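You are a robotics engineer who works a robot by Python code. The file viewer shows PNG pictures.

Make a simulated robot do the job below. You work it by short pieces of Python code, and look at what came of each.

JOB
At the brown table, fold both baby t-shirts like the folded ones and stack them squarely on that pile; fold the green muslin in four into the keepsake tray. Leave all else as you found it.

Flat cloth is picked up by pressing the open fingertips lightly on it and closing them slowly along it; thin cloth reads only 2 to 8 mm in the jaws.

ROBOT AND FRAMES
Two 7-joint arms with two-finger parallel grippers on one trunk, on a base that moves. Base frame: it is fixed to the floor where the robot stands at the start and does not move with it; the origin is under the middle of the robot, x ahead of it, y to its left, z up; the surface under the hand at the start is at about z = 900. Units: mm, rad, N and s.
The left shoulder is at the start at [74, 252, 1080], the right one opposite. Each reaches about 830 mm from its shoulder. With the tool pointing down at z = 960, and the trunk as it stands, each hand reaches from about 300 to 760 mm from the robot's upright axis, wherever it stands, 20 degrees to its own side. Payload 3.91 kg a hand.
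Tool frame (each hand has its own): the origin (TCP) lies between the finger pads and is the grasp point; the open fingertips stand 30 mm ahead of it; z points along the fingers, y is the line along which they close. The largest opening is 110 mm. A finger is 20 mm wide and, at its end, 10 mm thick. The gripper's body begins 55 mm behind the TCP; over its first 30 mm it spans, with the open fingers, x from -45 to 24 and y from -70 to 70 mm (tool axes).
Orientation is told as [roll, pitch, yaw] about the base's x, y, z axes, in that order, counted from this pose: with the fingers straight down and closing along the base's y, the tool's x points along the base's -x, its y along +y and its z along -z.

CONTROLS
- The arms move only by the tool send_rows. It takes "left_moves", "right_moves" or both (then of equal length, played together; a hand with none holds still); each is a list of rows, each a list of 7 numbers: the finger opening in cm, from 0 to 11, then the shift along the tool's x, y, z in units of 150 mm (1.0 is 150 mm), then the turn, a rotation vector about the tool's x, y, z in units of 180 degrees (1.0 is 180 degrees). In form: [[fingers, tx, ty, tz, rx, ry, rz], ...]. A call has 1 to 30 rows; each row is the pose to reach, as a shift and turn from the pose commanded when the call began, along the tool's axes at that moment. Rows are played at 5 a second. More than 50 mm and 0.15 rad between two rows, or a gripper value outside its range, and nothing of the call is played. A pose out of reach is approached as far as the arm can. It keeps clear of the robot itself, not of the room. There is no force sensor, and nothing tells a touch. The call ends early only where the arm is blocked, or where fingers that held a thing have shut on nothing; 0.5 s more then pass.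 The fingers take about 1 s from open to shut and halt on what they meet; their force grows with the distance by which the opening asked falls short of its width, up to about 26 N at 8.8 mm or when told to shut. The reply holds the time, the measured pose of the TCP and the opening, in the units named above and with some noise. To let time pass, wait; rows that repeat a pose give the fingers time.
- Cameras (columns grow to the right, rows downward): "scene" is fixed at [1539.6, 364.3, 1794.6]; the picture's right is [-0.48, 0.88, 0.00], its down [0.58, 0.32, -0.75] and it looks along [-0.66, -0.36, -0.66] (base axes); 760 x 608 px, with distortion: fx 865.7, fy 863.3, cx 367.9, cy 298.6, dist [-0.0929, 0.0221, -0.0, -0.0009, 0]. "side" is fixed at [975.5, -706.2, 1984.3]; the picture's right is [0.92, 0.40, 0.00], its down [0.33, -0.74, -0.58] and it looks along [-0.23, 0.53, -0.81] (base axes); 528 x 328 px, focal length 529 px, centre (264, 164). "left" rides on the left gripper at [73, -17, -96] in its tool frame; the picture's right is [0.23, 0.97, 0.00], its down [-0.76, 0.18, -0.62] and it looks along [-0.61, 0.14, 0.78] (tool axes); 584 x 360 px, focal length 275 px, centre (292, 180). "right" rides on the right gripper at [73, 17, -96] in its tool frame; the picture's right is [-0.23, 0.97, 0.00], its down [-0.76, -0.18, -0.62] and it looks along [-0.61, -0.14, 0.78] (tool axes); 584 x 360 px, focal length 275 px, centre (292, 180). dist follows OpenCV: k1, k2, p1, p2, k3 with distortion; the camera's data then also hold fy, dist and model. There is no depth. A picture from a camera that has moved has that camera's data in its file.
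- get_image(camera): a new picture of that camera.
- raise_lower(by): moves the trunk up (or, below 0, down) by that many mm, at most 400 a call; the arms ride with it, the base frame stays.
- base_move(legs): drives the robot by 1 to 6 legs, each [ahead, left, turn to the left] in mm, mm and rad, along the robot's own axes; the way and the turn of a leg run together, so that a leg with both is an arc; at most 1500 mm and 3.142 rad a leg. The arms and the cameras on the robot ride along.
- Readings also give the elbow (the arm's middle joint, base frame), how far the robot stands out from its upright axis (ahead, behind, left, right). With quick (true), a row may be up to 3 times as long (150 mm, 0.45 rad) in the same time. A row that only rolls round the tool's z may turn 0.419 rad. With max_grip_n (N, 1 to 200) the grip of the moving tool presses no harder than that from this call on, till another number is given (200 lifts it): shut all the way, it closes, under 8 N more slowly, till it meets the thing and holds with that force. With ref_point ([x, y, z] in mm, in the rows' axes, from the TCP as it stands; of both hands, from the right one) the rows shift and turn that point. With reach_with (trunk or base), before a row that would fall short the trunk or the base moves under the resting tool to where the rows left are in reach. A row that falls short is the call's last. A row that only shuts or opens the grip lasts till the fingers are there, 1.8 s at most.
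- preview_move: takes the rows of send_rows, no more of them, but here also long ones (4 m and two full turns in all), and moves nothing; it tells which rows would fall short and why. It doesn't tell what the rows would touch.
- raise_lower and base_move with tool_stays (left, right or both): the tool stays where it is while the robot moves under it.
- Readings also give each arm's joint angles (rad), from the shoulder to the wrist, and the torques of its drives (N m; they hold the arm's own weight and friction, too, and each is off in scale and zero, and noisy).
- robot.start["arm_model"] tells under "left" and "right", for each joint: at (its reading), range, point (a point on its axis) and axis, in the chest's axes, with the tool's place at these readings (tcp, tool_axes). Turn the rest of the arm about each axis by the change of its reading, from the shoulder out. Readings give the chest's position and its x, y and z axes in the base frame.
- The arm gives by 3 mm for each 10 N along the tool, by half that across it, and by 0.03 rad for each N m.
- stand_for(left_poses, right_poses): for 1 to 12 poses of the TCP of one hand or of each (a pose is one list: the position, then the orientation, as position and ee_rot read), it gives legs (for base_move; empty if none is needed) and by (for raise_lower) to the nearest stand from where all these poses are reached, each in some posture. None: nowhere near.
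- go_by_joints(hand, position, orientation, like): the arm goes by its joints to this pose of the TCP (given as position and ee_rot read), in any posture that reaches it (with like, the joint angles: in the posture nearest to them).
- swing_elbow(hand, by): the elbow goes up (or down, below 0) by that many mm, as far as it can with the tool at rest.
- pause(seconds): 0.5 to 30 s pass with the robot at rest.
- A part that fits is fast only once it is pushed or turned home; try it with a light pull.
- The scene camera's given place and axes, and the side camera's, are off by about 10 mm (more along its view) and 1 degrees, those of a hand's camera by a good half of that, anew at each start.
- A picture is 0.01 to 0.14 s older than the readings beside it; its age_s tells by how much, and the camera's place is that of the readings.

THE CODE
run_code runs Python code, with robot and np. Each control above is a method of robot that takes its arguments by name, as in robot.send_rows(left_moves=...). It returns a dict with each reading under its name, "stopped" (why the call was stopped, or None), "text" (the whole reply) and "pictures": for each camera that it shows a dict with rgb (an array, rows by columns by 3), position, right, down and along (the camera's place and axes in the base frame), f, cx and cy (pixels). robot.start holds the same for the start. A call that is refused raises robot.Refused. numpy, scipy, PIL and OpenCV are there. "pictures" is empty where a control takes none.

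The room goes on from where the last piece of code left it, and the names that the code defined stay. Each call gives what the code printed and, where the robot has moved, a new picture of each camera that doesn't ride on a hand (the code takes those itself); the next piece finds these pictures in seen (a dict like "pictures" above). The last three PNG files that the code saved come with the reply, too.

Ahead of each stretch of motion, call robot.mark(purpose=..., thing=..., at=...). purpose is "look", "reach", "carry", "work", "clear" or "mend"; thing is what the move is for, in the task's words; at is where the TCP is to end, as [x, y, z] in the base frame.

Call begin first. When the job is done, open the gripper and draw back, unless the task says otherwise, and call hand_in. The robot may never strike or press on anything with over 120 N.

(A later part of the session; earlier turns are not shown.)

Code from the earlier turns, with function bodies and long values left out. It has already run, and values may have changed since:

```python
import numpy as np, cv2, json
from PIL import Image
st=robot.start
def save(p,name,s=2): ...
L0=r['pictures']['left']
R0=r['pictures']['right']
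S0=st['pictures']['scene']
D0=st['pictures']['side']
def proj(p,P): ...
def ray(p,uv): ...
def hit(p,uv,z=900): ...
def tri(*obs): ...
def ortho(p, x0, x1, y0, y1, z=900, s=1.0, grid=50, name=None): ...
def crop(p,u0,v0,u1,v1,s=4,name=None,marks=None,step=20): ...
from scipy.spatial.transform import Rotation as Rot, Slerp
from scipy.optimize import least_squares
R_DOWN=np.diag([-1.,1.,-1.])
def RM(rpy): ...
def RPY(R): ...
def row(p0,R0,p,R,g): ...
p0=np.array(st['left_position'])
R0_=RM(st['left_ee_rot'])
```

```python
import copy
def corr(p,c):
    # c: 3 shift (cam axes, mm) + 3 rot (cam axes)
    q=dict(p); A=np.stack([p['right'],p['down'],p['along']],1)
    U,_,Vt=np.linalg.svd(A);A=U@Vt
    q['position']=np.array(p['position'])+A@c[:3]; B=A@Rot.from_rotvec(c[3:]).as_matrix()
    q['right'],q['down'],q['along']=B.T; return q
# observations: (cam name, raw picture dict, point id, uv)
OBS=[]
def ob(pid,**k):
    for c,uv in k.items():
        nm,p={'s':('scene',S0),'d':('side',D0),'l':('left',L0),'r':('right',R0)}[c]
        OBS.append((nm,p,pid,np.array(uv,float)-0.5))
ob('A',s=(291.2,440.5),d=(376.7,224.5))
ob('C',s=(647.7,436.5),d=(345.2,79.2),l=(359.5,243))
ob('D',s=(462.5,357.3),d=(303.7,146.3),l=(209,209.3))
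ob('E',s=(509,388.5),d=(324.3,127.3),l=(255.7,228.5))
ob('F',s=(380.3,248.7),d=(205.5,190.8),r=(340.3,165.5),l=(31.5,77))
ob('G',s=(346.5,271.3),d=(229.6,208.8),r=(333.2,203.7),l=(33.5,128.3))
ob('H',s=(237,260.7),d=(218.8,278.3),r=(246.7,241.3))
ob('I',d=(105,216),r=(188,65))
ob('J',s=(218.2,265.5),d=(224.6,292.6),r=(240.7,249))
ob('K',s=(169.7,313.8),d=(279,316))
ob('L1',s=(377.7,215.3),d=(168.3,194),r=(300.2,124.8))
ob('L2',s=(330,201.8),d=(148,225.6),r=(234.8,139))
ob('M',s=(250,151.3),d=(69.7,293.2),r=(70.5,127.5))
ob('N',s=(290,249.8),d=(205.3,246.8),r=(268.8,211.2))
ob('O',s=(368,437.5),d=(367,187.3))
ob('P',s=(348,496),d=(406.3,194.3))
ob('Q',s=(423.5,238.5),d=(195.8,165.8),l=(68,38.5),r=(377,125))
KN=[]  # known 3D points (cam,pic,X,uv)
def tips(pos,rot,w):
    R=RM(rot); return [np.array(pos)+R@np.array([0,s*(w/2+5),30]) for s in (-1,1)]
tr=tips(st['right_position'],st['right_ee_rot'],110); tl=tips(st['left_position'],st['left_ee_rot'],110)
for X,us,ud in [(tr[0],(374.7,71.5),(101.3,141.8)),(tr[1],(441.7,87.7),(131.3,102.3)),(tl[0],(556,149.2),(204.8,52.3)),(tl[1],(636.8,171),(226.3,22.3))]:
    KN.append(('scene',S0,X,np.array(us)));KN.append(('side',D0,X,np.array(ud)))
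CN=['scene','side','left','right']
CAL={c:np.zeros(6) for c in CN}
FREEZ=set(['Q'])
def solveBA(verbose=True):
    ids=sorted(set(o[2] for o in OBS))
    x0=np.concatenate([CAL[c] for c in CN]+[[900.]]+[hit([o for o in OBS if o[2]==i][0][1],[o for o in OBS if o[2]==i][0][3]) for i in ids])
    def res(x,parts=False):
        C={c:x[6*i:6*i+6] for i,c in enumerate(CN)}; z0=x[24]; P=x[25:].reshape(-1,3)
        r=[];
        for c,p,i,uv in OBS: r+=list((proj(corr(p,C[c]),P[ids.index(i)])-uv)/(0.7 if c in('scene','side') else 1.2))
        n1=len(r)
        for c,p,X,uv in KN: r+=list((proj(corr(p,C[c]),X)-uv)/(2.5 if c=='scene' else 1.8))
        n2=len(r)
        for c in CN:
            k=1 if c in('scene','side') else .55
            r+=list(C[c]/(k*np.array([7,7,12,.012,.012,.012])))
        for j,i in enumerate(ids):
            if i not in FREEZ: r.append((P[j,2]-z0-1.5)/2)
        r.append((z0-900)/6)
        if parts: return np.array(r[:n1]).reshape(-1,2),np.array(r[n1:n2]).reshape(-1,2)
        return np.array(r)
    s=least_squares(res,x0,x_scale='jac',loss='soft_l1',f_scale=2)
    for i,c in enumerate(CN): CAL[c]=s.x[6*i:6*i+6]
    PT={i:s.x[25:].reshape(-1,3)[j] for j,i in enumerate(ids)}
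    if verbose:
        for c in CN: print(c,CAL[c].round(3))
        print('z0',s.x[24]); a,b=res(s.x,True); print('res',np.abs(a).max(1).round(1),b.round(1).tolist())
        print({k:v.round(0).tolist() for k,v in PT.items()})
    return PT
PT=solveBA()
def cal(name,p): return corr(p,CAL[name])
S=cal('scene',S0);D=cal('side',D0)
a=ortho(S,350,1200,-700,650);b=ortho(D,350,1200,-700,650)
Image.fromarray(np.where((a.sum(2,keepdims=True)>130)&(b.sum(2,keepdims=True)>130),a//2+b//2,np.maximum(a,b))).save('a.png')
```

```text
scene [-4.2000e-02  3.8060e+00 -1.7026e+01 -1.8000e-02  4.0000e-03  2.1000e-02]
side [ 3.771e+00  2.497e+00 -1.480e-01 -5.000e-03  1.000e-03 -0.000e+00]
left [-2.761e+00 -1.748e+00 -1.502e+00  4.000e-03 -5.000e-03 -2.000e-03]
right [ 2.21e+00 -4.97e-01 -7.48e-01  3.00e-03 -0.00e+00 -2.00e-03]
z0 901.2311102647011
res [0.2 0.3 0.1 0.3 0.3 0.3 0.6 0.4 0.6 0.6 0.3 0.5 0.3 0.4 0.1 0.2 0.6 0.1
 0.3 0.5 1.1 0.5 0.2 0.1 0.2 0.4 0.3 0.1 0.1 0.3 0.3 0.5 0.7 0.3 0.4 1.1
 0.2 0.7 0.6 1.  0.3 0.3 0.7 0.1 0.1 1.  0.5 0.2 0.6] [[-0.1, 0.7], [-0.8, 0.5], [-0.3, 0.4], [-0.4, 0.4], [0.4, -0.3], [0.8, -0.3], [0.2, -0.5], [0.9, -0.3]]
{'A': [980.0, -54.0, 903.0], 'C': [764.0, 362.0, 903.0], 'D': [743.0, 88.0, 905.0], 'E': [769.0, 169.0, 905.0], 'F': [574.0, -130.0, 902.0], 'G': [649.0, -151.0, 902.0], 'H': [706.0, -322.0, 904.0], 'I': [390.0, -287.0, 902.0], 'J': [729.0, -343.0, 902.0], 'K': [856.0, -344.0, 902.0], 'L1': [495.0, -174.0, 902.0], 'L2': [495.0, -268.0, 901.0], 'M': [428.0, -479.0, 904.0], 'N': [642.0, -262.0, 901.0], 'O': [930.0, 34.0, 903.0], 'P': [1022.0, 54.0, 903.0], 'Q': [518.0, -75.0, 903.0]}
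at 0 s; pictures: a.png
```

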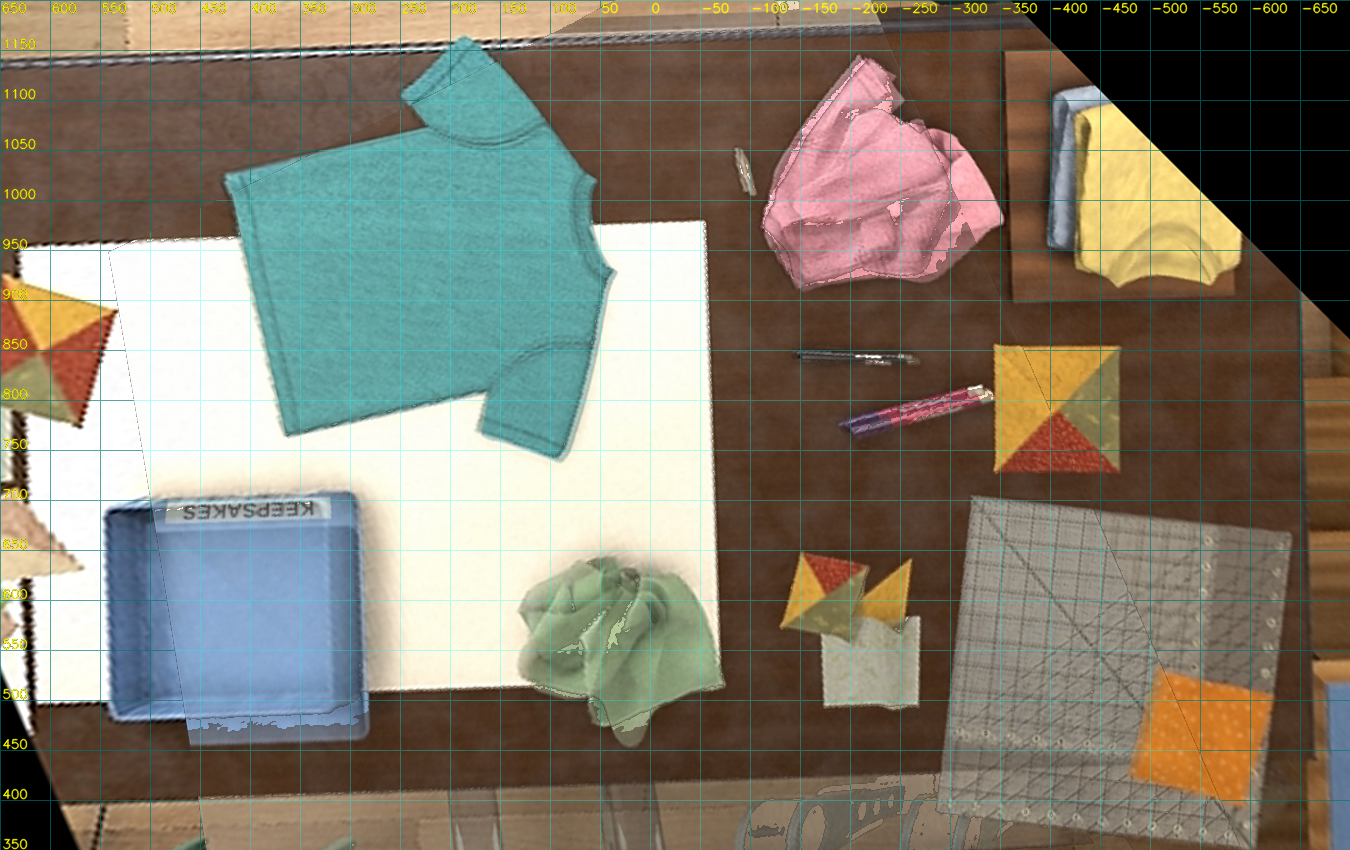

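```python
def sym(u1,u2):
    f=lambda x:np.concatenate([proj(S,[x[0],-x[1],x[2]])-u1,proj(S,[x[0],x[1],x[2]])-u2])
    s=least_squares(f,[50,120,850]);return s.x.round(0),s.fun.round(1)
print('panel bottom',sym((503,139),(617.5,169)))
print('bumper bottom',sym((488,144),(633,183)))
print('bumper top',sym((484,128),(637,173)))
print('thigh',sym((500,179),(595,207)))
for z in (925,935,945):
    print(z,[hit(S,uv,z).round(0)[:2].tolist() for uv in [(37.5,294.5),(83,312),(90,328),(21,393),(14,298),(95.5,328)]])
print('board',[hit(S,uv,904).round(0).tolist() for uv in [(31,286.3),(142.3,327),(31,447.5)]])
print('blue',[hit(S,uv,906).round(0).tolist() for uv in [(100,344),(25,412)]])
print('tray',tri((S,(646,286)),(D,(251,63))),tri((S,(613,372)),(D,(320,81))))
print('teal',[hit(D,uv,903).round(0)[:2].tolist() for uv in [(441,91),(474.7,173),(457.3,147),(441.6,150),(337.5,135)]])
print('edge',[hit(D,uv,900).round(0)[:2].tolist() for uv in [(120,219),(257,0)]],[hit(S,uv,900).round(0)[:2].tolist() for uv in [(340,181),(759,293)]])
# knee
AM=st['arm_model']
def fk(h,q):
    m=AM[h]; R=np.eye(3);t=np.zeros(3);pts=[]
    for i in range(7):
        a=np.array(m['axis'][i]);a=a/np.linalg.norm(a);p=np.array(m['point'][i])
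        pts.append(R@p+t)
        Ri=Rot.from_rotvec(a*(q[i]-m['at'][i])).as_matrix()
        t=R@(p-Ri@p)+t; R=R@Ri
    return R@np.array(m['tcp'])+t, R@np.array(m['tool_axes']).T, np.array(pts)
CA=np.array(st['chest axes']).T; CP=np.array(st['chest position'])
p,R,pts=fk('left',st['left_joint angles']); print(CA@p+CP,RPY(CA@R),(pts@CA.T+CP).round(0))
crop(S0,90,340,270,495,6,'a.png')
```

```text
panel bottom (array([-24., 129., 775.]), array([-0.,  0.,  0., -0.]))
bumper bottom (array([-34., 165., 746.]), array([-0.1,  0.2,  0.1, -0.2]))
bumper top (array([-13., 172., 791.]), array([-0.6,  2.5,  0.6, -2.3]))
thigh (array([ 34., 108., 709.]), array([-0.2,  0.7,  0.2, -0.7]))
925 [[933.0, -535.0], [931.0, -445.0], [952.0, -412.0], [1095.0, -413.0], [955.0, -563.0], [949.0, -405.0]]
935 [[940.0, -525.0], [938.0, -436.0], [959.0, -403.0], [1100.0, -404.0], [962.0, -552.0], [956.0, -396.0]]
945 [[947.0, -515.0], [945.0, -426.0], [966.0, -394.0], [1105.0, -395.0], [969.0, -542.0], [962.0, -387.0]]
board [[908.0, -581.0, 904.0], [900.0, -361.0, 904.0], [1149.0, -351.0, 904.0]]
blue [[959.0, -393.0, 906.0], [1108.0, -400.0, 906.0]]
tray (array([506.1, 288.4, 930.5]), [1.6, 1.6]) (array([711. , 292.4, 939.4]), [2.1, 2.1])
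teal [[1025.0, 424.0], [1163.0, 182.0], [1107.0, 246.0], [1072.0, 220.0], [812.0, 160.0]]
edge [[427.0, -280.0], [392.0, 586.0]] [[432.0, -281.0], [402.0, 451.0]]
[ 472.04592685  173.10698501 1135.2037651 ] [-0.00704128 -0.00176545  0.00206224] [[  74.  182. 1080.]
 [  74.  252. 1080.]
 [ 141.  311. 1125.]
 [ 313.  425. 1239.]
 [ 378.  355. 1276.]
 [ 472.  174. 1325.]
 [ 472.  174. 1270.]]
at 0 s; pictures: a.png
```

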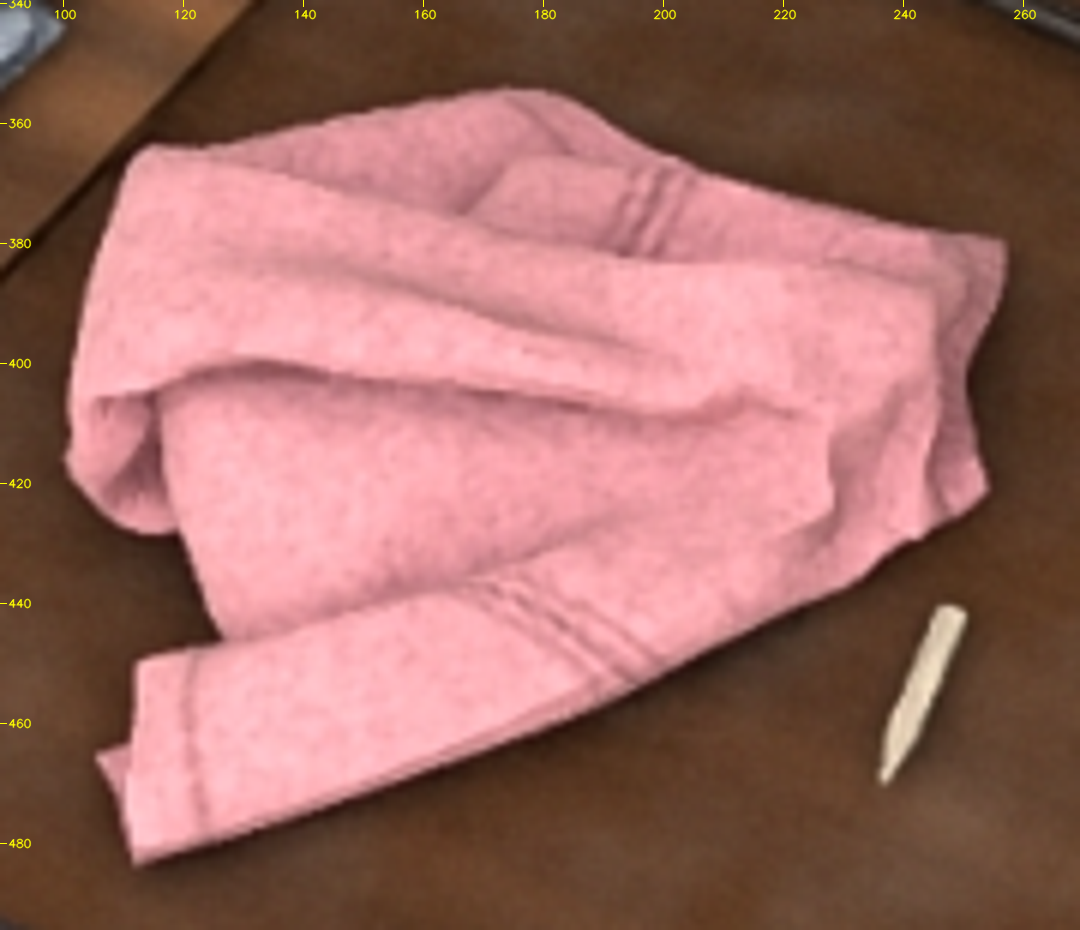

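```python
from scipy.interpolate import PchipInterpolator, CubicSpline
HN={'L':'left','R':'right'}
rad=np.radians
def V(x,y,z,yaw,g,tilt=0,tdir=0):
    # fingertip point, yaw (deg), opening, tilt (deg) with fingers pointing toward azimuth tdir (deg)
    a=rad(tdir); return np.array([x,y,z,rad(tilt)*np.sin(a),-rad(tilt)*np.cos(a),rad(yaw),g],float)
def V2pose(v):
    R=Rot.from_rotvec([v[3],v[4],0]).as_matrix()@Rot.from_euler('z',v[5]).as_matrix()@R_DOWN
    return v[:3]-30*R[:,2],R
def pose2V(p,R,g,yaw_near=0):
    z=R[:,2]; ax=np.cross([0,0,-1],z); s=np.linalg.norm(ax); ang=np.arctan2(s,-z[2]); tv=ax/s*ang if s>1e-9 else np.zeros(3)
    Rz=Rot.from_rotvec(-tv).as_matrix()@R@R_DOWN.T; yaw=np.arctan2(Rz[1,0],Rz[0,0])
    yaw+=2*np.pi*round((yaw_near-yaw)/(2*np.pi))
    return np.array([*(np.array(p)+30*z),tv[0],tv[1],yaw,g])
def measV(r,h):
    n=HN[h]; return pose2V(r[n+'_position'],RM(r[n+'_ee_rot']),r[n+'_gripper_width'],CUR[h][5])
CUR={'L':np.zeros(7),'R':np.zeros(7)}
for h in 'LR': CUR[h]=measV(st,h); CUR[h][3:6]=0
LAST=st
def fmt(v): 
    t=np.degrees(np.hypot(v[3],v[4])); return f"tip({v[0]:.1f},{v[1]:.1f},{v[2]:.1f}) yaw {np.degrees(v[5]):.1f} tilt {t:.1f}@{np.degrees(np.arctan2(v[3],-v[4])):.0f} g {v[6]:.1f}"
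def show(r=None):
    r=r or LAST
    print('t',r['t'],'stopped',r['stopped'],'base',r['robot x, y, heading'],'chest',r['chest position'])
    for h in 'LR':
        m=measV(r,h); print(' ',h,fmt(m),'err',(m-CUR[h])[:3].round(1),'q',np.round(r[HN[h]+'_joint angles'],2).tolist(),'tq',r[HN[h]+'_joint torques'])
def path(start,keys,n,ease=True,ts=None):
    K=np.array([start]+list(keys))
    if ts is None:
        d=np.maximum(np.linalg.norm(np.diff(K[:,:3],axis=0),axis=1),200*np.linalg.norm(np.diff(K[:,3:6],axis=0),axis=1))+1e-3
        ts=np.concatenate([[0],np.cumsum(d)])
    ts=np.array(ts,float);ts=ts/ts[-1]
    s=np.arange(1,n+1)/n
    if ease: s=0.5*s+0.5*(3*s**2-2*s**3)
    return list(PchipInterpolator(ts,K,axis=0)(s))
def rows_for(h,vs,start=None):
    p0,R0=V2pose(CUR[h] if start is None else start)
    return [row(p0,R0,*V2pose(v),np.clip(v[6],0,110)) for v in vs]
def steps(h,vs):
    P=[V2pose(v) for v in [CUR[h]]+list(vs)]
    return max(np.linalg.norm(a[0]-b[0]) for a,b in zip(P,P[1:])),max(Rot.from_matrix(a[1].T@b[1]).magnitude() for a,b in zip(P,P[1:]))
def preview(L=None,R=None):
    k={}
    for h,vs in (('L',L),('R',R)):
        if vs is not None:
            idx=np.unique(np.linspace(0,len(vs)-1,min(30,len(vs))).round().astype(int))
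            k[HN[h]+'_moves']=rows_for(h,[vs[i] for i in idx]); print(h,'max step',np.round(steps(h,vs),3))
    r=robot.preview_move(**k); print(r['text']); return r['text'].startswith('every row')
def play(L=None,R=None,**kw):
    global LAST
    n=len(L if L is not None else R)
    for h,vs in (('L',L),('R',R)):
        if vs is not None:
            a,b=steps(h,vs); assert len(vs)==n and (kw.get('quick') or (a<=50 and b<=0.15)),(h,a,b,len(vs),n)
    for i in range(0,n,30):
        k={HN[h]+'_moves':rows_for(h,vs[i:i+30]) for h,vs in (('L',L),('R',R)) if vs is not None}
        r=robot.send_rows(**k,**kw); LAST=r
        bad=r['stopped'] is not None
        for h,vs in (('L',L),('R',R)):
            if vs is not None:
                CUR[h]=np.array(vs[i:i+30][-1]).copy()
                if np.linalg.norm(measV(r,h)[:3]-CUR[h][:3])>15: bad=True
        if bad:
            print('!!',r['text'][:700])
            for h in 'LR':
                g=CUR[h][6];CUR[h]=measV(r,h);CUR[h][6]=g
            show(); raise RuntimeError('stopped')
    return r
def drive(legs,**kw):
    global LAST
    b0=np.array(LAST['robot x, y, heading']); r=robot.base_move(legs=legs,**kw); LAST=r; b1=np.array(r['robot x, y, heading'])
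    stay=kw.get('tool_stays','')
    for h in 'LR':
        if stay in (HN[h],'both'): continue
        Rz=Rot.from_euler('z',b1[2]-b0[2]).as_matrix(); v=CUR[h].copy()
        v[:3]=Rz@(v[:3]-[b0[0],b0[1],0])+[b1[0],b1[1],0]; v[3:5]=(Rz@[v[3],v[4],0])[:2]; v[5]+=b1[2]-b0[2]; CUR[h]=v
    if r['stopped']: print('!!',r['text'][:600])
    return r
def tcp(v): return [float(x) for x in V2pose(v)[0].round(0)]
def pic(c): 
    p=robot.get_image(camera=c)['pictures'][c]; RAW[c]=p; return cal(c,p)
RAW={}
robot.mark(purpose='reach',thing='teal baby t-shirt',at=[782,493,1136])
drive([[310,320,0]]); show(); print(LAST['text'][:200])
```

```text
t 3.7 stopped None base [306.0, 315.2, 0.0] chest [367.4, 314.9, 1090.8]
  L tip(782.6,487.5,1105.6) yaw 0.1 tilt 0.4@-74 g 110.0 err [ 4.8 -1.1 -0.4] q [2.7, 0.63, -1.62, 1.68, -1.06, 1.8, -2.05] tq [16.53, -2.36, 7.99, -3.0, -0.09, 0.12, -0.04]
  R tip(709.4,148.6,1113.8) yaw -0.0 tilt 0.3@117 g 110.0 err [ 3.9 -1.  -0. ] q [2.72, 0.7, -1.5, 1.9, -0.96, 1.83, -1.84] tq [12.86, -1.28, 7.16, -3.37, 0.2, 0.05, 0.04]
t: 3.7
left_position: [782.5, 487.7, 1135.6]
left_ee_rot: [-0.007, -0.002, 0.002]
left_gripper_width: 110.0
left_joint angles: [2.705, 0.632, -1.625, 1.676, -1.056, 1.801, -2.046]
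left_joint torques:
at 4 s; pictures: scene, side
```

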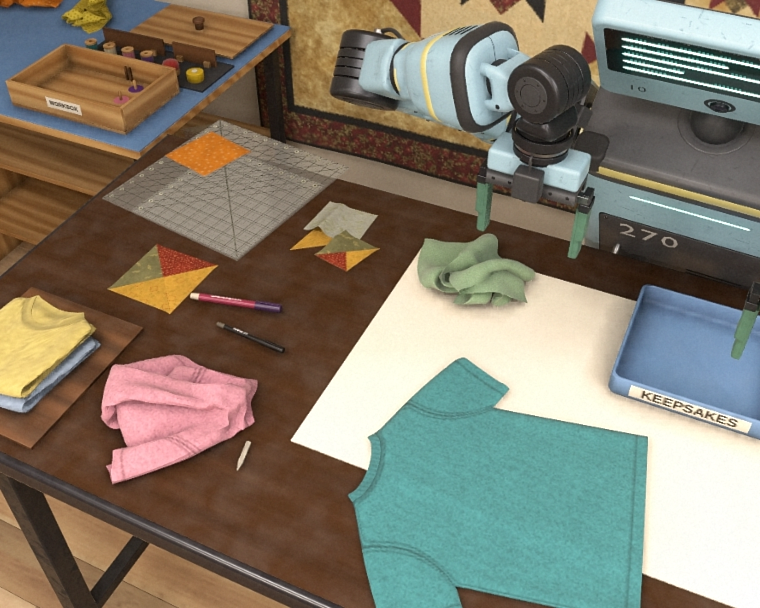

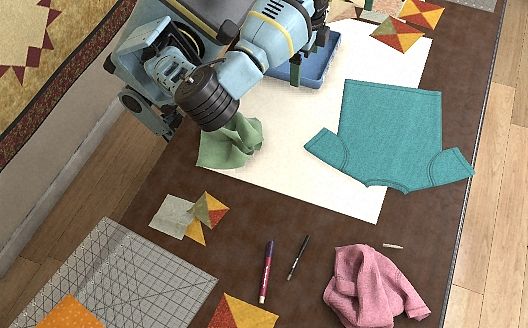

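```python
def resync():
    for h in 'LR': CUR[h][:3]=measV(LAST,h)[:3]
resync()
l=pic('left');L1=RAW['left'];r_=pic('right');R1=RAW['right']; S1=seen['scene'];D1=seen['side']
P=np.array([PT[k] for k in PT])
a=crop(l,0,0,584,360,2,marks=proj(l,P),step=40);b=crop(r_,0,0,584,360,2,marks=proj(r_,P),step=40)
Image.fromarray(np.vstack([a[:560],b[:560]])).save('a.png')
def alltips(r=None):
    r=r or LAST
    return np.array(sum([tips(r[n+'_position'],r[n+'_ee_rot'],r[n+'_gripper_width']) for n in('left','right')],[]))
crop(S1,460,180,760,380,4,'b.png',marks=proj(S,alltips()))
N0=np.array([976,44.]);U=np.array([-0.2245,0.9745]);W=np.array([0.9745,0.2245])
def sh(v,u): return N0+v*W+u*U
gl=sh(-118,346);gr=sh(-197,108)
print(gl,gr)
Lp=path(CUR['L'],[V(*gl,945,103,34)],15);Rp=path(CUR['R'],[V(*gr,945,-77,34)],15)
preview(Lp,Rp)
```

```text
[783.332 354.686] [759.7775 105.0195]
L max step [17.351  0.15 ]
R max step [15.108  0.112]
every row is in reach
at 4 s; pictures: scene, side, a.png, b.png
```

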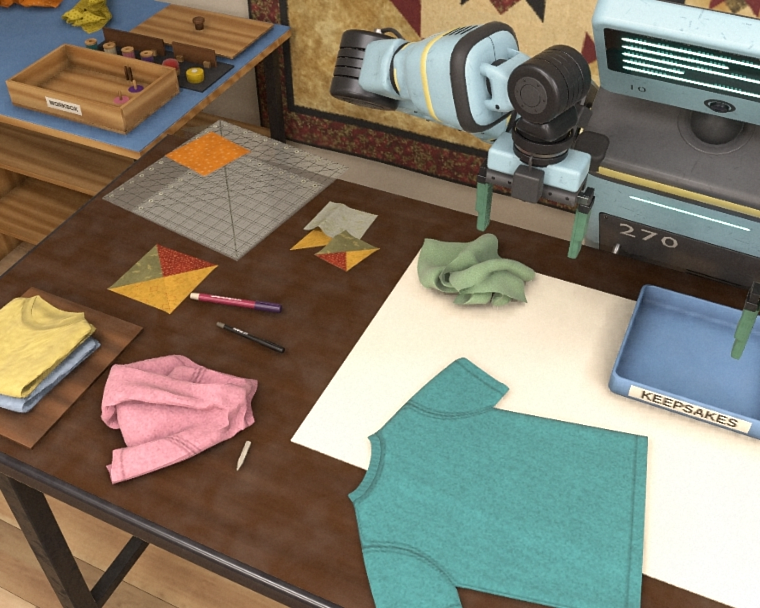

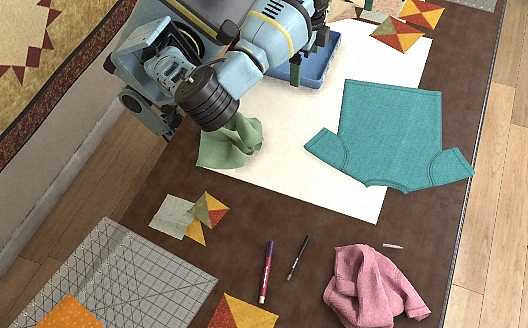

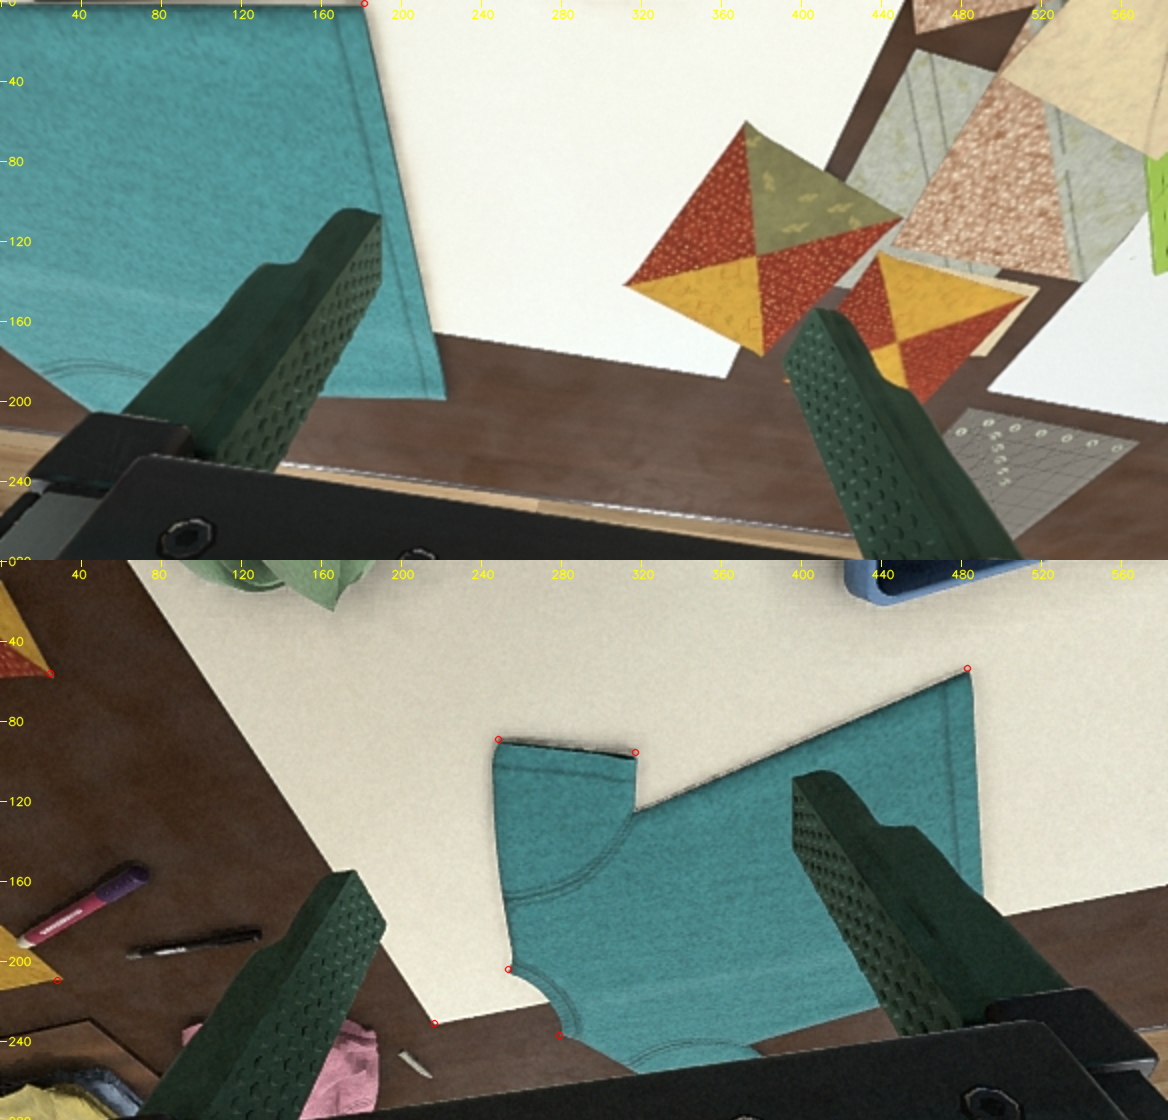

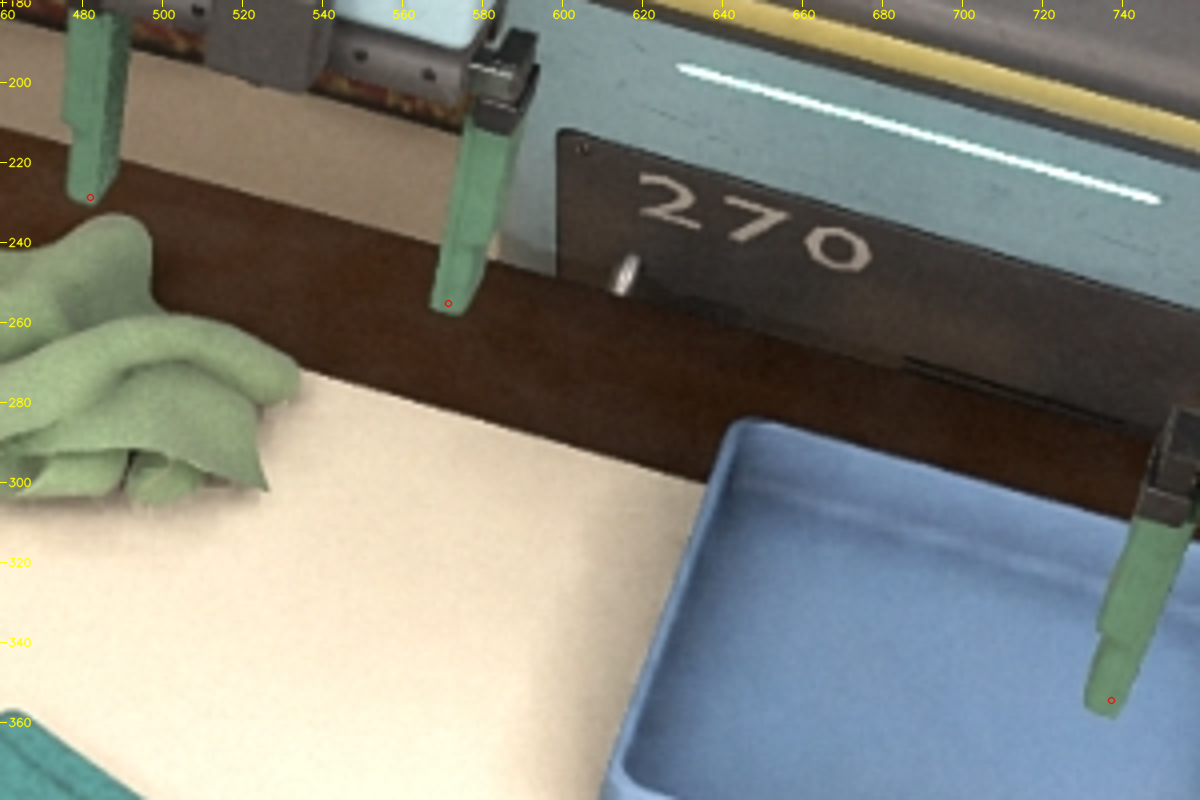

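```python
gl=sh(-116,345);gr=sh(-193,112)
Lp=path(CUR['L'],[V(*gl,945,103,32),V(*gl,911,103,32)],20,ts=[0,5,6]);Rp=path(CUR['R'],[V(*gr,945,-77,32),V(*gr,911,-77,32)],20,ts=[0,5,6])
robot.mark(purpose='reach',thing='teal baby t-shirt: near sleeve and hem corner',at=tcp(Lp[-1]))
play(Lp,Rp);show()
def hands(name='h.png',s=1.5,rows=300):
    l=pic('left');r=pic('right')
    Image.fromarray(np.hstack([crop(l,0,0,584,rows,s,step=40),crop(r,0,0,584,rows,s,step=40)])).save(name); return l,r
l,r_=hands()
```

```text
Traceback (most recent call last):
  File "code9", line 5, in <module>
    play(Lp,Rp);show()
    ~~~~^^^^^^^
  File "code7", line 55, in play
    a,b=steps(h,vs); assert len(vs)==n and (kw.get('quick') or (a<=50 and b<=0.15)),(h,a,b,len(vs),n)
                            ^^^^^^^^^^^^^^^^^^^^^^^^^^^^^^^^^^^^^^^^^^^^^^^^^^^^^^^
AssertionError: ('L', np.float64(16.4336799387216), 0.1686163941201931, 20, 20)
at 4 s; pictures: none, as the robot has not moved
```

```python
def plan(L=None,R=None,ts=None,v=35,nmin=2,ease=True,w=0.145):
    for n in range(nmin,200):
        P={h:(path(CUR[h],k,n,ease,ts) if k is not None else None) for h,k in (('L',L),('R',R))}
        if all(p is None or (steps(h,p)[0]<=v and steps(h,p)[1]<=w) for h,p in P.items()): return P['L'],P['R']
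def mv(L=None,R=None,ts=None,v=35,nmin=2,ease=True,w=0.145,**kw):
    Lp,Rp=plan(L,R,ts,v,nmin,ease,w); return play(Lp,Rp,**kw)
def hands(name='h.png',s=1.5,rows=260):
    l=pic('left');r=pic('right')
    Image.fromarray(np.hstack([crop(l,0,0,584,rows,s,step=40),crop(r,0,0,584,rows,s,step=40)])).save(name); return l,r
robot.mark(purpose='reach',thing='teal baby t-shirt: near sleeve and hem corner',at=tcp(V(*gl,911,103,32)))
mv([V(*gl,935,103,32),V(*gl,911,103,32)],[V(*gr,935,-77,32),V(*gr,911,-77,32)],ts=[0,7,8]);show()
l,r_=hands()
```

```text
t 8.7 stopped None base [306.2, 315.4, 0.0] chest [367.2, 314.8, 1091.0]
  L tip(786.1,352.9,912.1) yaw 103.0 tilt 0.3@-14 g 31.1 err [ 0.6 -1.3  1.1] q [2.55, 0.29, -1.94, 1.75, -1.19, 1.28, -0.02] tq [18.38, 0.07, 7.81, -2.48, -0.32, 0.05, 0.01]
  R tip(761.9,110.5,910.6) yaw -77.0 tilt 0.5@116 g 34.0 err [-0.9  0.7 -0.4] q [2.52, 0.81, -1.91, 2.05, -1.33, 1.41, -0.63] tq [15.08, -1.46, 8.66, -1.63, 0.21, 0.01, 0.0]
at 9 s; pictures: scene, side, h.png
```

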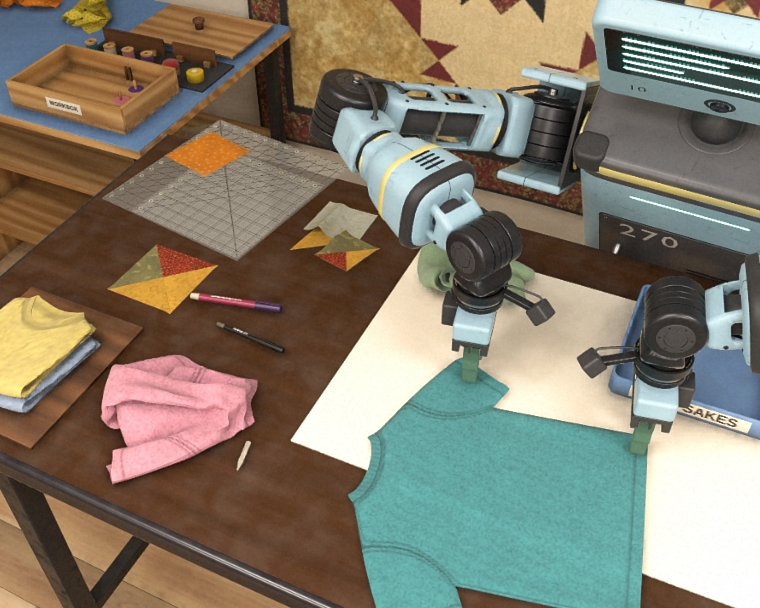

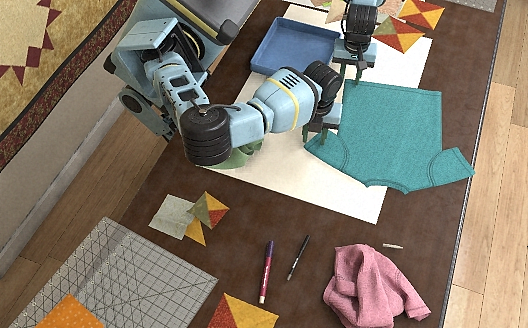

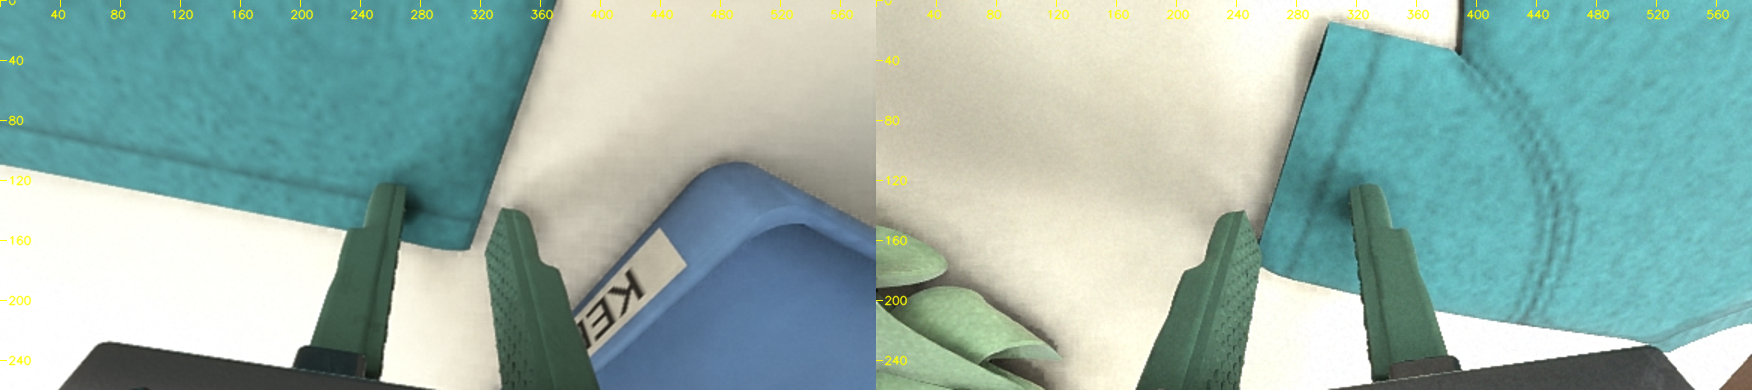

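```python
L2=RAW['left'];R2=RAW['right']
print(tri((l,(313,166)),(cal('left',L1),(181,2)),(cal('left',L0),(359,242.5)),(S,(647.2,436))))
print(tri((r_,(301,14)),(cal('right',R1),(317,97)),(S,(508.5,388))),tri((r_,(390,37)),(cal('right',R1),(316.5,125)),(S,(495,407.5))))
def jac(h,r):
    q=np.array(r[HN[h]+'_joint angles']); p,R,_=fk(HN[h],q); J=np.zeros((6,7))
    for i in range(7):
        d=np.zeros(7);d[i]=1e-4;p2,R2,_=fk(HN[h],q+d); J[:3,i]=(p2-p)/1e-4/1000; J[3:,i]=Rot.from_matrix(R2@R.T).as_rotvec()/1e-4
    C=np.array(r['chest axes']).T
    return np.vstack([C@J[:3],C@J[3:]])
def force(h,r,r0):
    J=jac(h,r); dt=np.array(r[HN[h]+'_joint torques'])-np.array(r0[HN[h]+'_joint torques'])
    return (-np.linalg.lstsq(J[:3].T,dt,rcond=None)[0]).round(1)
r0=LAST
gl=sh(-113,344);gr=sh(-190,113)
mv([V(*gl,900,103,32)],[V(*gr,900,-77,32)],v=5);show()
print([force(h,LAST,r0) for h in 'LR'])
l,r_=hands()
```

```text
(array([766.3, 363.2, 903.7]), [3.6, 1.9, 1.3, 1.2])
(array([768.9, 168.9, 906.4]), [1.9, 1.5, 0.7]) (array([807.8, 162. , 903.5]), [2.4, 1.9, 2.6])
t 10.0 stopped None base [306.2, 315.4, 0.0] chest [366.1, 315.0, 1091.1]
  L tip(788.7,352.0,905.9) yaw 103.1 tilt 0.5@-22 g 30.8 err [ 0.1 -1.9  5.9] q [2.53, 0.29, -1.95, 1.74, -1.21, 1.27, -0.02] tq [14.28, -0.16, 4.93, -1.74, -0.34, -0.13, -0.01]
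  R tip(764.4,112.0,902.4) yaw -76.9 tilt 0.4@87 g 32.2 err [-1.1  0.6  2.4] q [2.51, 0.81, -1.92, 2.04, -1.35, 1.4, -0.63] tq [12.24, -1.75, 7.12, -1.36, 0.02, -0.1, 0.01]
[array([-1.2, -0.2,  9.9]), array([-1.1, -1.1,  7.1])]
at 10 s; pictures: scene, side, h.png
```

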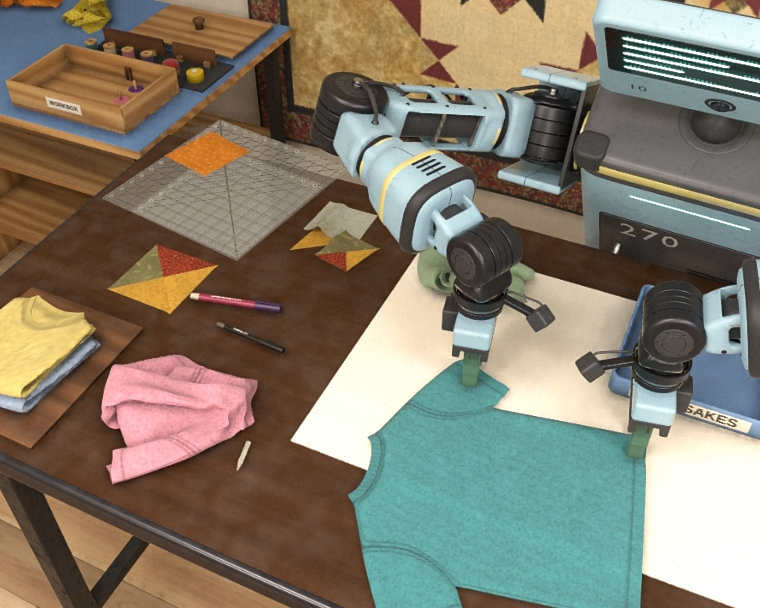

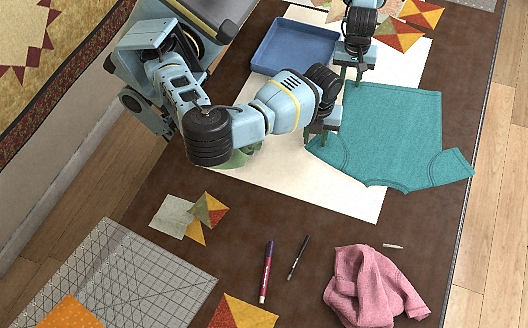

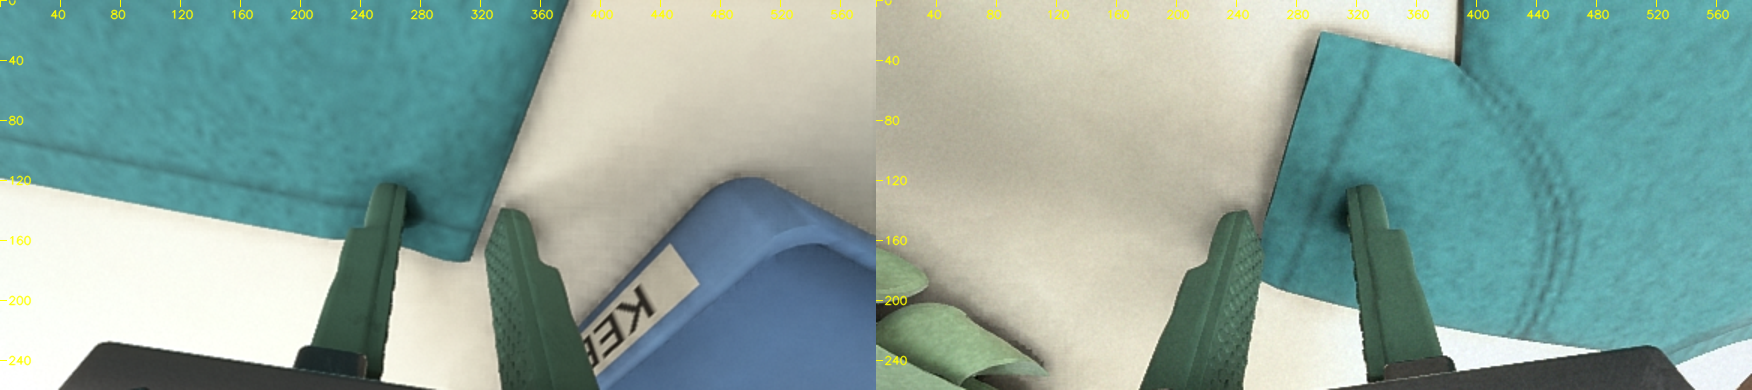

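```python
def pinch(hs='LR',shift=None,dz=None,n=5):
    P={}
    for h in hs:
        v=CUR[h].copy(); g0=v[6]; out=[]
        s=np.zeros(3) if shift is None else np.array([*shift[h][:2],0.])
        if dz: s[2]=dz[h]
        for i in range(1,n+1):
            g=g0+(13-g0)*i/n; w=v.copy(); w[6]=g; w[:3]+=s*(g0-g)/g0; out.append(w)
        w=v.copy(); w[6]=0; w[:3]+=s; out+= [w,w.copy(),w.copy()]
        P[h]=out
    return play(P.get('L'),P.get('R'))
robot.mark(purpose='work',thing='teal baby t-shirt: pinch the near side',at=tcp(CUR['L']))
pinch(shift={'L':6*W,'R':6*W},dz={'L':2,'R':0},n=4);show()
l,r_=hands()
```

```text
t 13.0 stopped None base [306.1, 315.4, 0.0] chest [366.4, 314.9, 1091.1]
  L tip(794.4,353.3,906.4) yaw 103.2 tilt 0.8@-69 g 4.1 err [-0.1 -1.9  4.4] q [2.52, 0.29, -1.94, 1.72, -1.2, 1.27, -0.04] tq [16.2, 0.58, 6.85, -2.3, -0.39, 0.28, -0.08]
  R tip(770.7,113.8,902.4) yaw -76.9 tilt 0.5@85 g 2.7 err [-0.6  1.   2.4] q [2.5, 0.79, -1.91, 2.02, -1.35, 1.4, -0.64] tq [11.72, -1.11, 6.7, -1.5, -0.04, -0.14, 0.02]
at 13 s; pictures: scene, side, h.png
```

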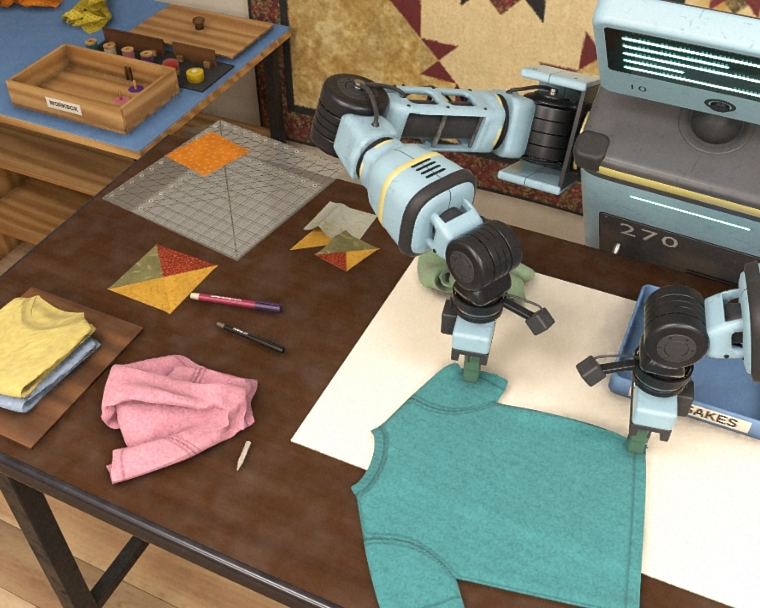

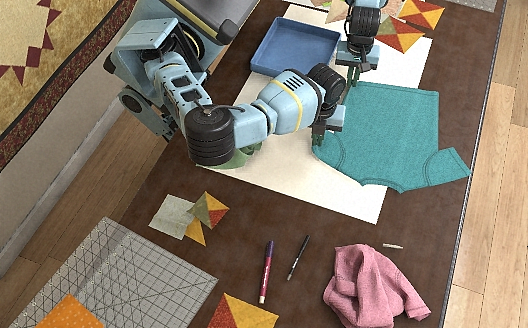

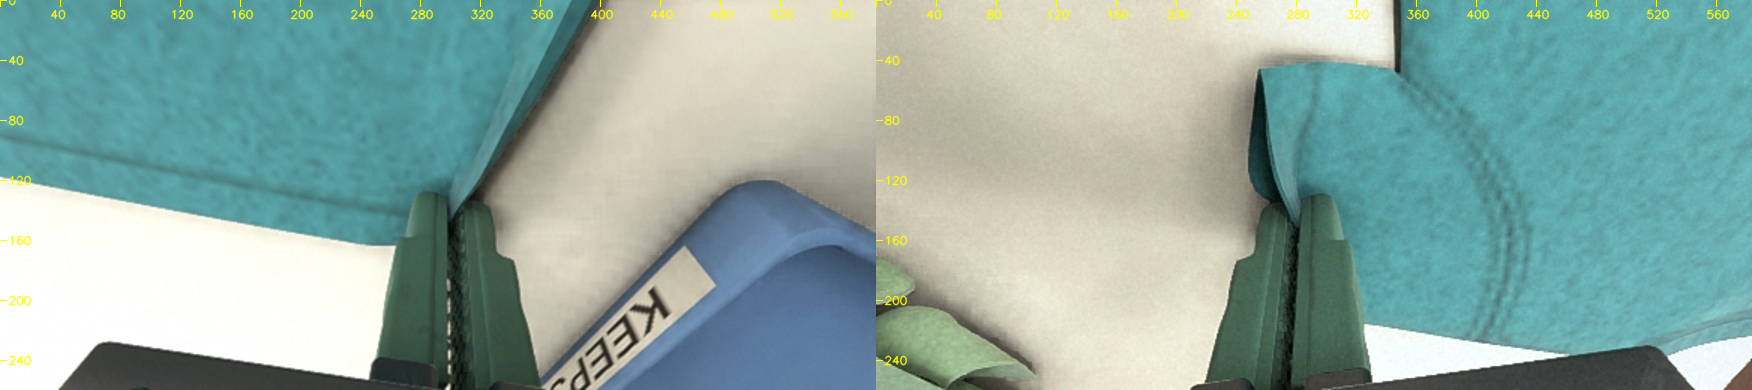

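```python
N0=np.array([966,42.])
def uv(p): d=np.array(p[:2])-N0; return np.array([d@W,d@U]).round(1)
print(uv(CUR['L']),uv(CUR['R']))
zl,zr=905,902
Lk=[V(*sh(-95,344),zl+10,103,0),V(*sh(-86,344),zl+20,103,0,10,193),V(*sh(-74,344),zl+22,103,0,22,193),V(*sh(-64,344),zl+18,103,0,32,193),V(*sh(-58,344),zl+14,103,0,38,193)]
Rk=[V(*sh(-160,113),zr+42,-77,0),V(*sh(-112,113),zr+78,-77,0),V(*sh(-55,113),zr+78,-77,0),V(*sh(-8,113),zr+45,-77,0),V(*sh(14,113),zr+18,-77,0)]
Lp,Rp=plan(Lk,Rk,ts=range(6),v=22)
if preview(Lp,Rp):
    robot.mark(purpose='work',thing='teal baby t-shirt: fold the near side in',at=tcp(Rk[-1]))
    play(Lp,Rp);show();l,r_=hands()
```

```text
[-96.8 343.7] [-173.8  112.7]
L max step [6.546 0.075]
R max step [21.92  0.  ]
every row is in reach
t 17.6 stopped None base [306.2, 315.3, 0.0] chest [367.1, 314.9, 1091.1]
  L tip(832.7,361.9,920.2) yaw 102.8 tilt 37.9@-167 g 2.4 err [ 0.4 -2.3  1.2] q [2.24, 0.12, -1.82, 0.88, -0.78, 1.85, -0.56] tq [24.06, 0.15, 6.85, -0.7, 0.22, 0.47, 0.01]
  R tip(954.3,155.6,919.8) yaw -77.0 tilt 0.2@69 g 2.7 err [ 0.1  0.3 -0.2] q [2.36, 0.34, -1.85, 1.08, -1.27, 1.5, -1.1] tq [20.22, 0.32, 7.62, -2.08, 0.19, 0.07, -0.02]
at 18 s; pictures: scene, side, h.png
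```

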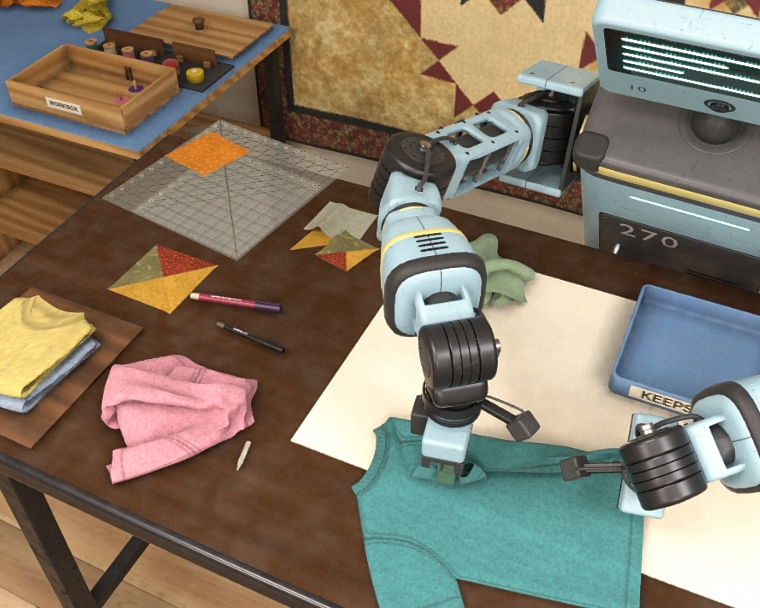

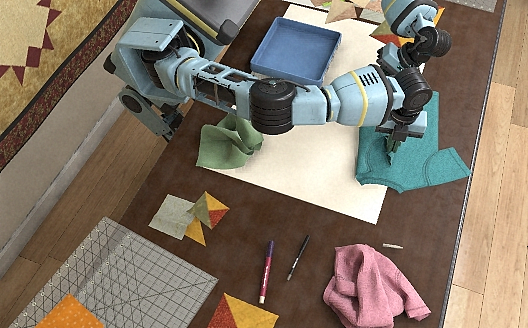

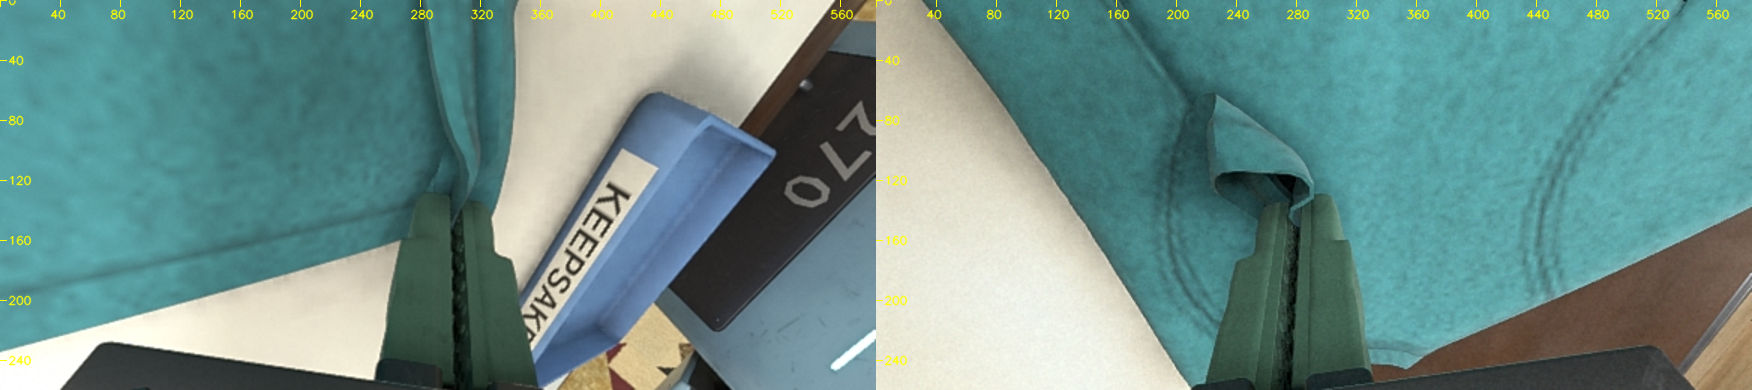

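```python
def SS(): return cal('scene',seen['scene'])
def DD(): return cal('side',seen['side'])
def shortho(p,z=905,s=2.5,v0=-240,v1=240,u0=-40,u1=400,name=None):
    # picture: up=+v, left=+u
    H=int((v1-v0)*s);Wd=int((u1-u0)*s)
    vs=v1-(np.arange(H)+.5)/s; us=u1-(np.arange(Wd)+.5)/s
    Vv,Uu=np.meshgrid(vs,us,indexing='ij'); XY=N0+Vv[...,None]*W+Uu[...,None]*U
    q=np.nan_to_num(proj(p,np.concatenate([XY,np.full(Vv.shape+(1,),z)],-1)),nan=-99).astype(np.float32)
    im=cv2.remap(p['rgb'],q[...,0],q[...,1],cv2.INTER_CUBIC); ov=im.copy()
    for v in range(int(np.ceil(v0/40))*40,v1,40): cv2.line(ov,(0,int((v1-v)*s)),(Wd,int((v1-v)*s)),(255,255,0),1)
    for u in range(int(np.ceil(u0/40))*40,u1,40): cv2.line(ov,(int((u1-u)*s),0),(int((u1-u)*s),H),(255,255,0),1)
    im=cv2.addWeighted(ov,.25,im,.75,0)
    for v in range(int(np.ceil(v0/40))*40,v1,40): cv2.putText(im,str(v),(2,int((v1-v)*s)-2),0,.42,(255,0,0),1,cv2.LINE_AA)
    for u in range(int(np.ceil(u0/40))*40,u1,40): cv2.putText(im,str(u),(int((u1-u)*s)+1,12),0,.42,(255,0,0),1,cv2.LINE_AA)
    if name: Image.fromarray(im).save(name)
    return im
shortho(SS(),907,v0=-160,v1=160,name='a.png')
```

```text
at 18 s; pictures: a.png
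```

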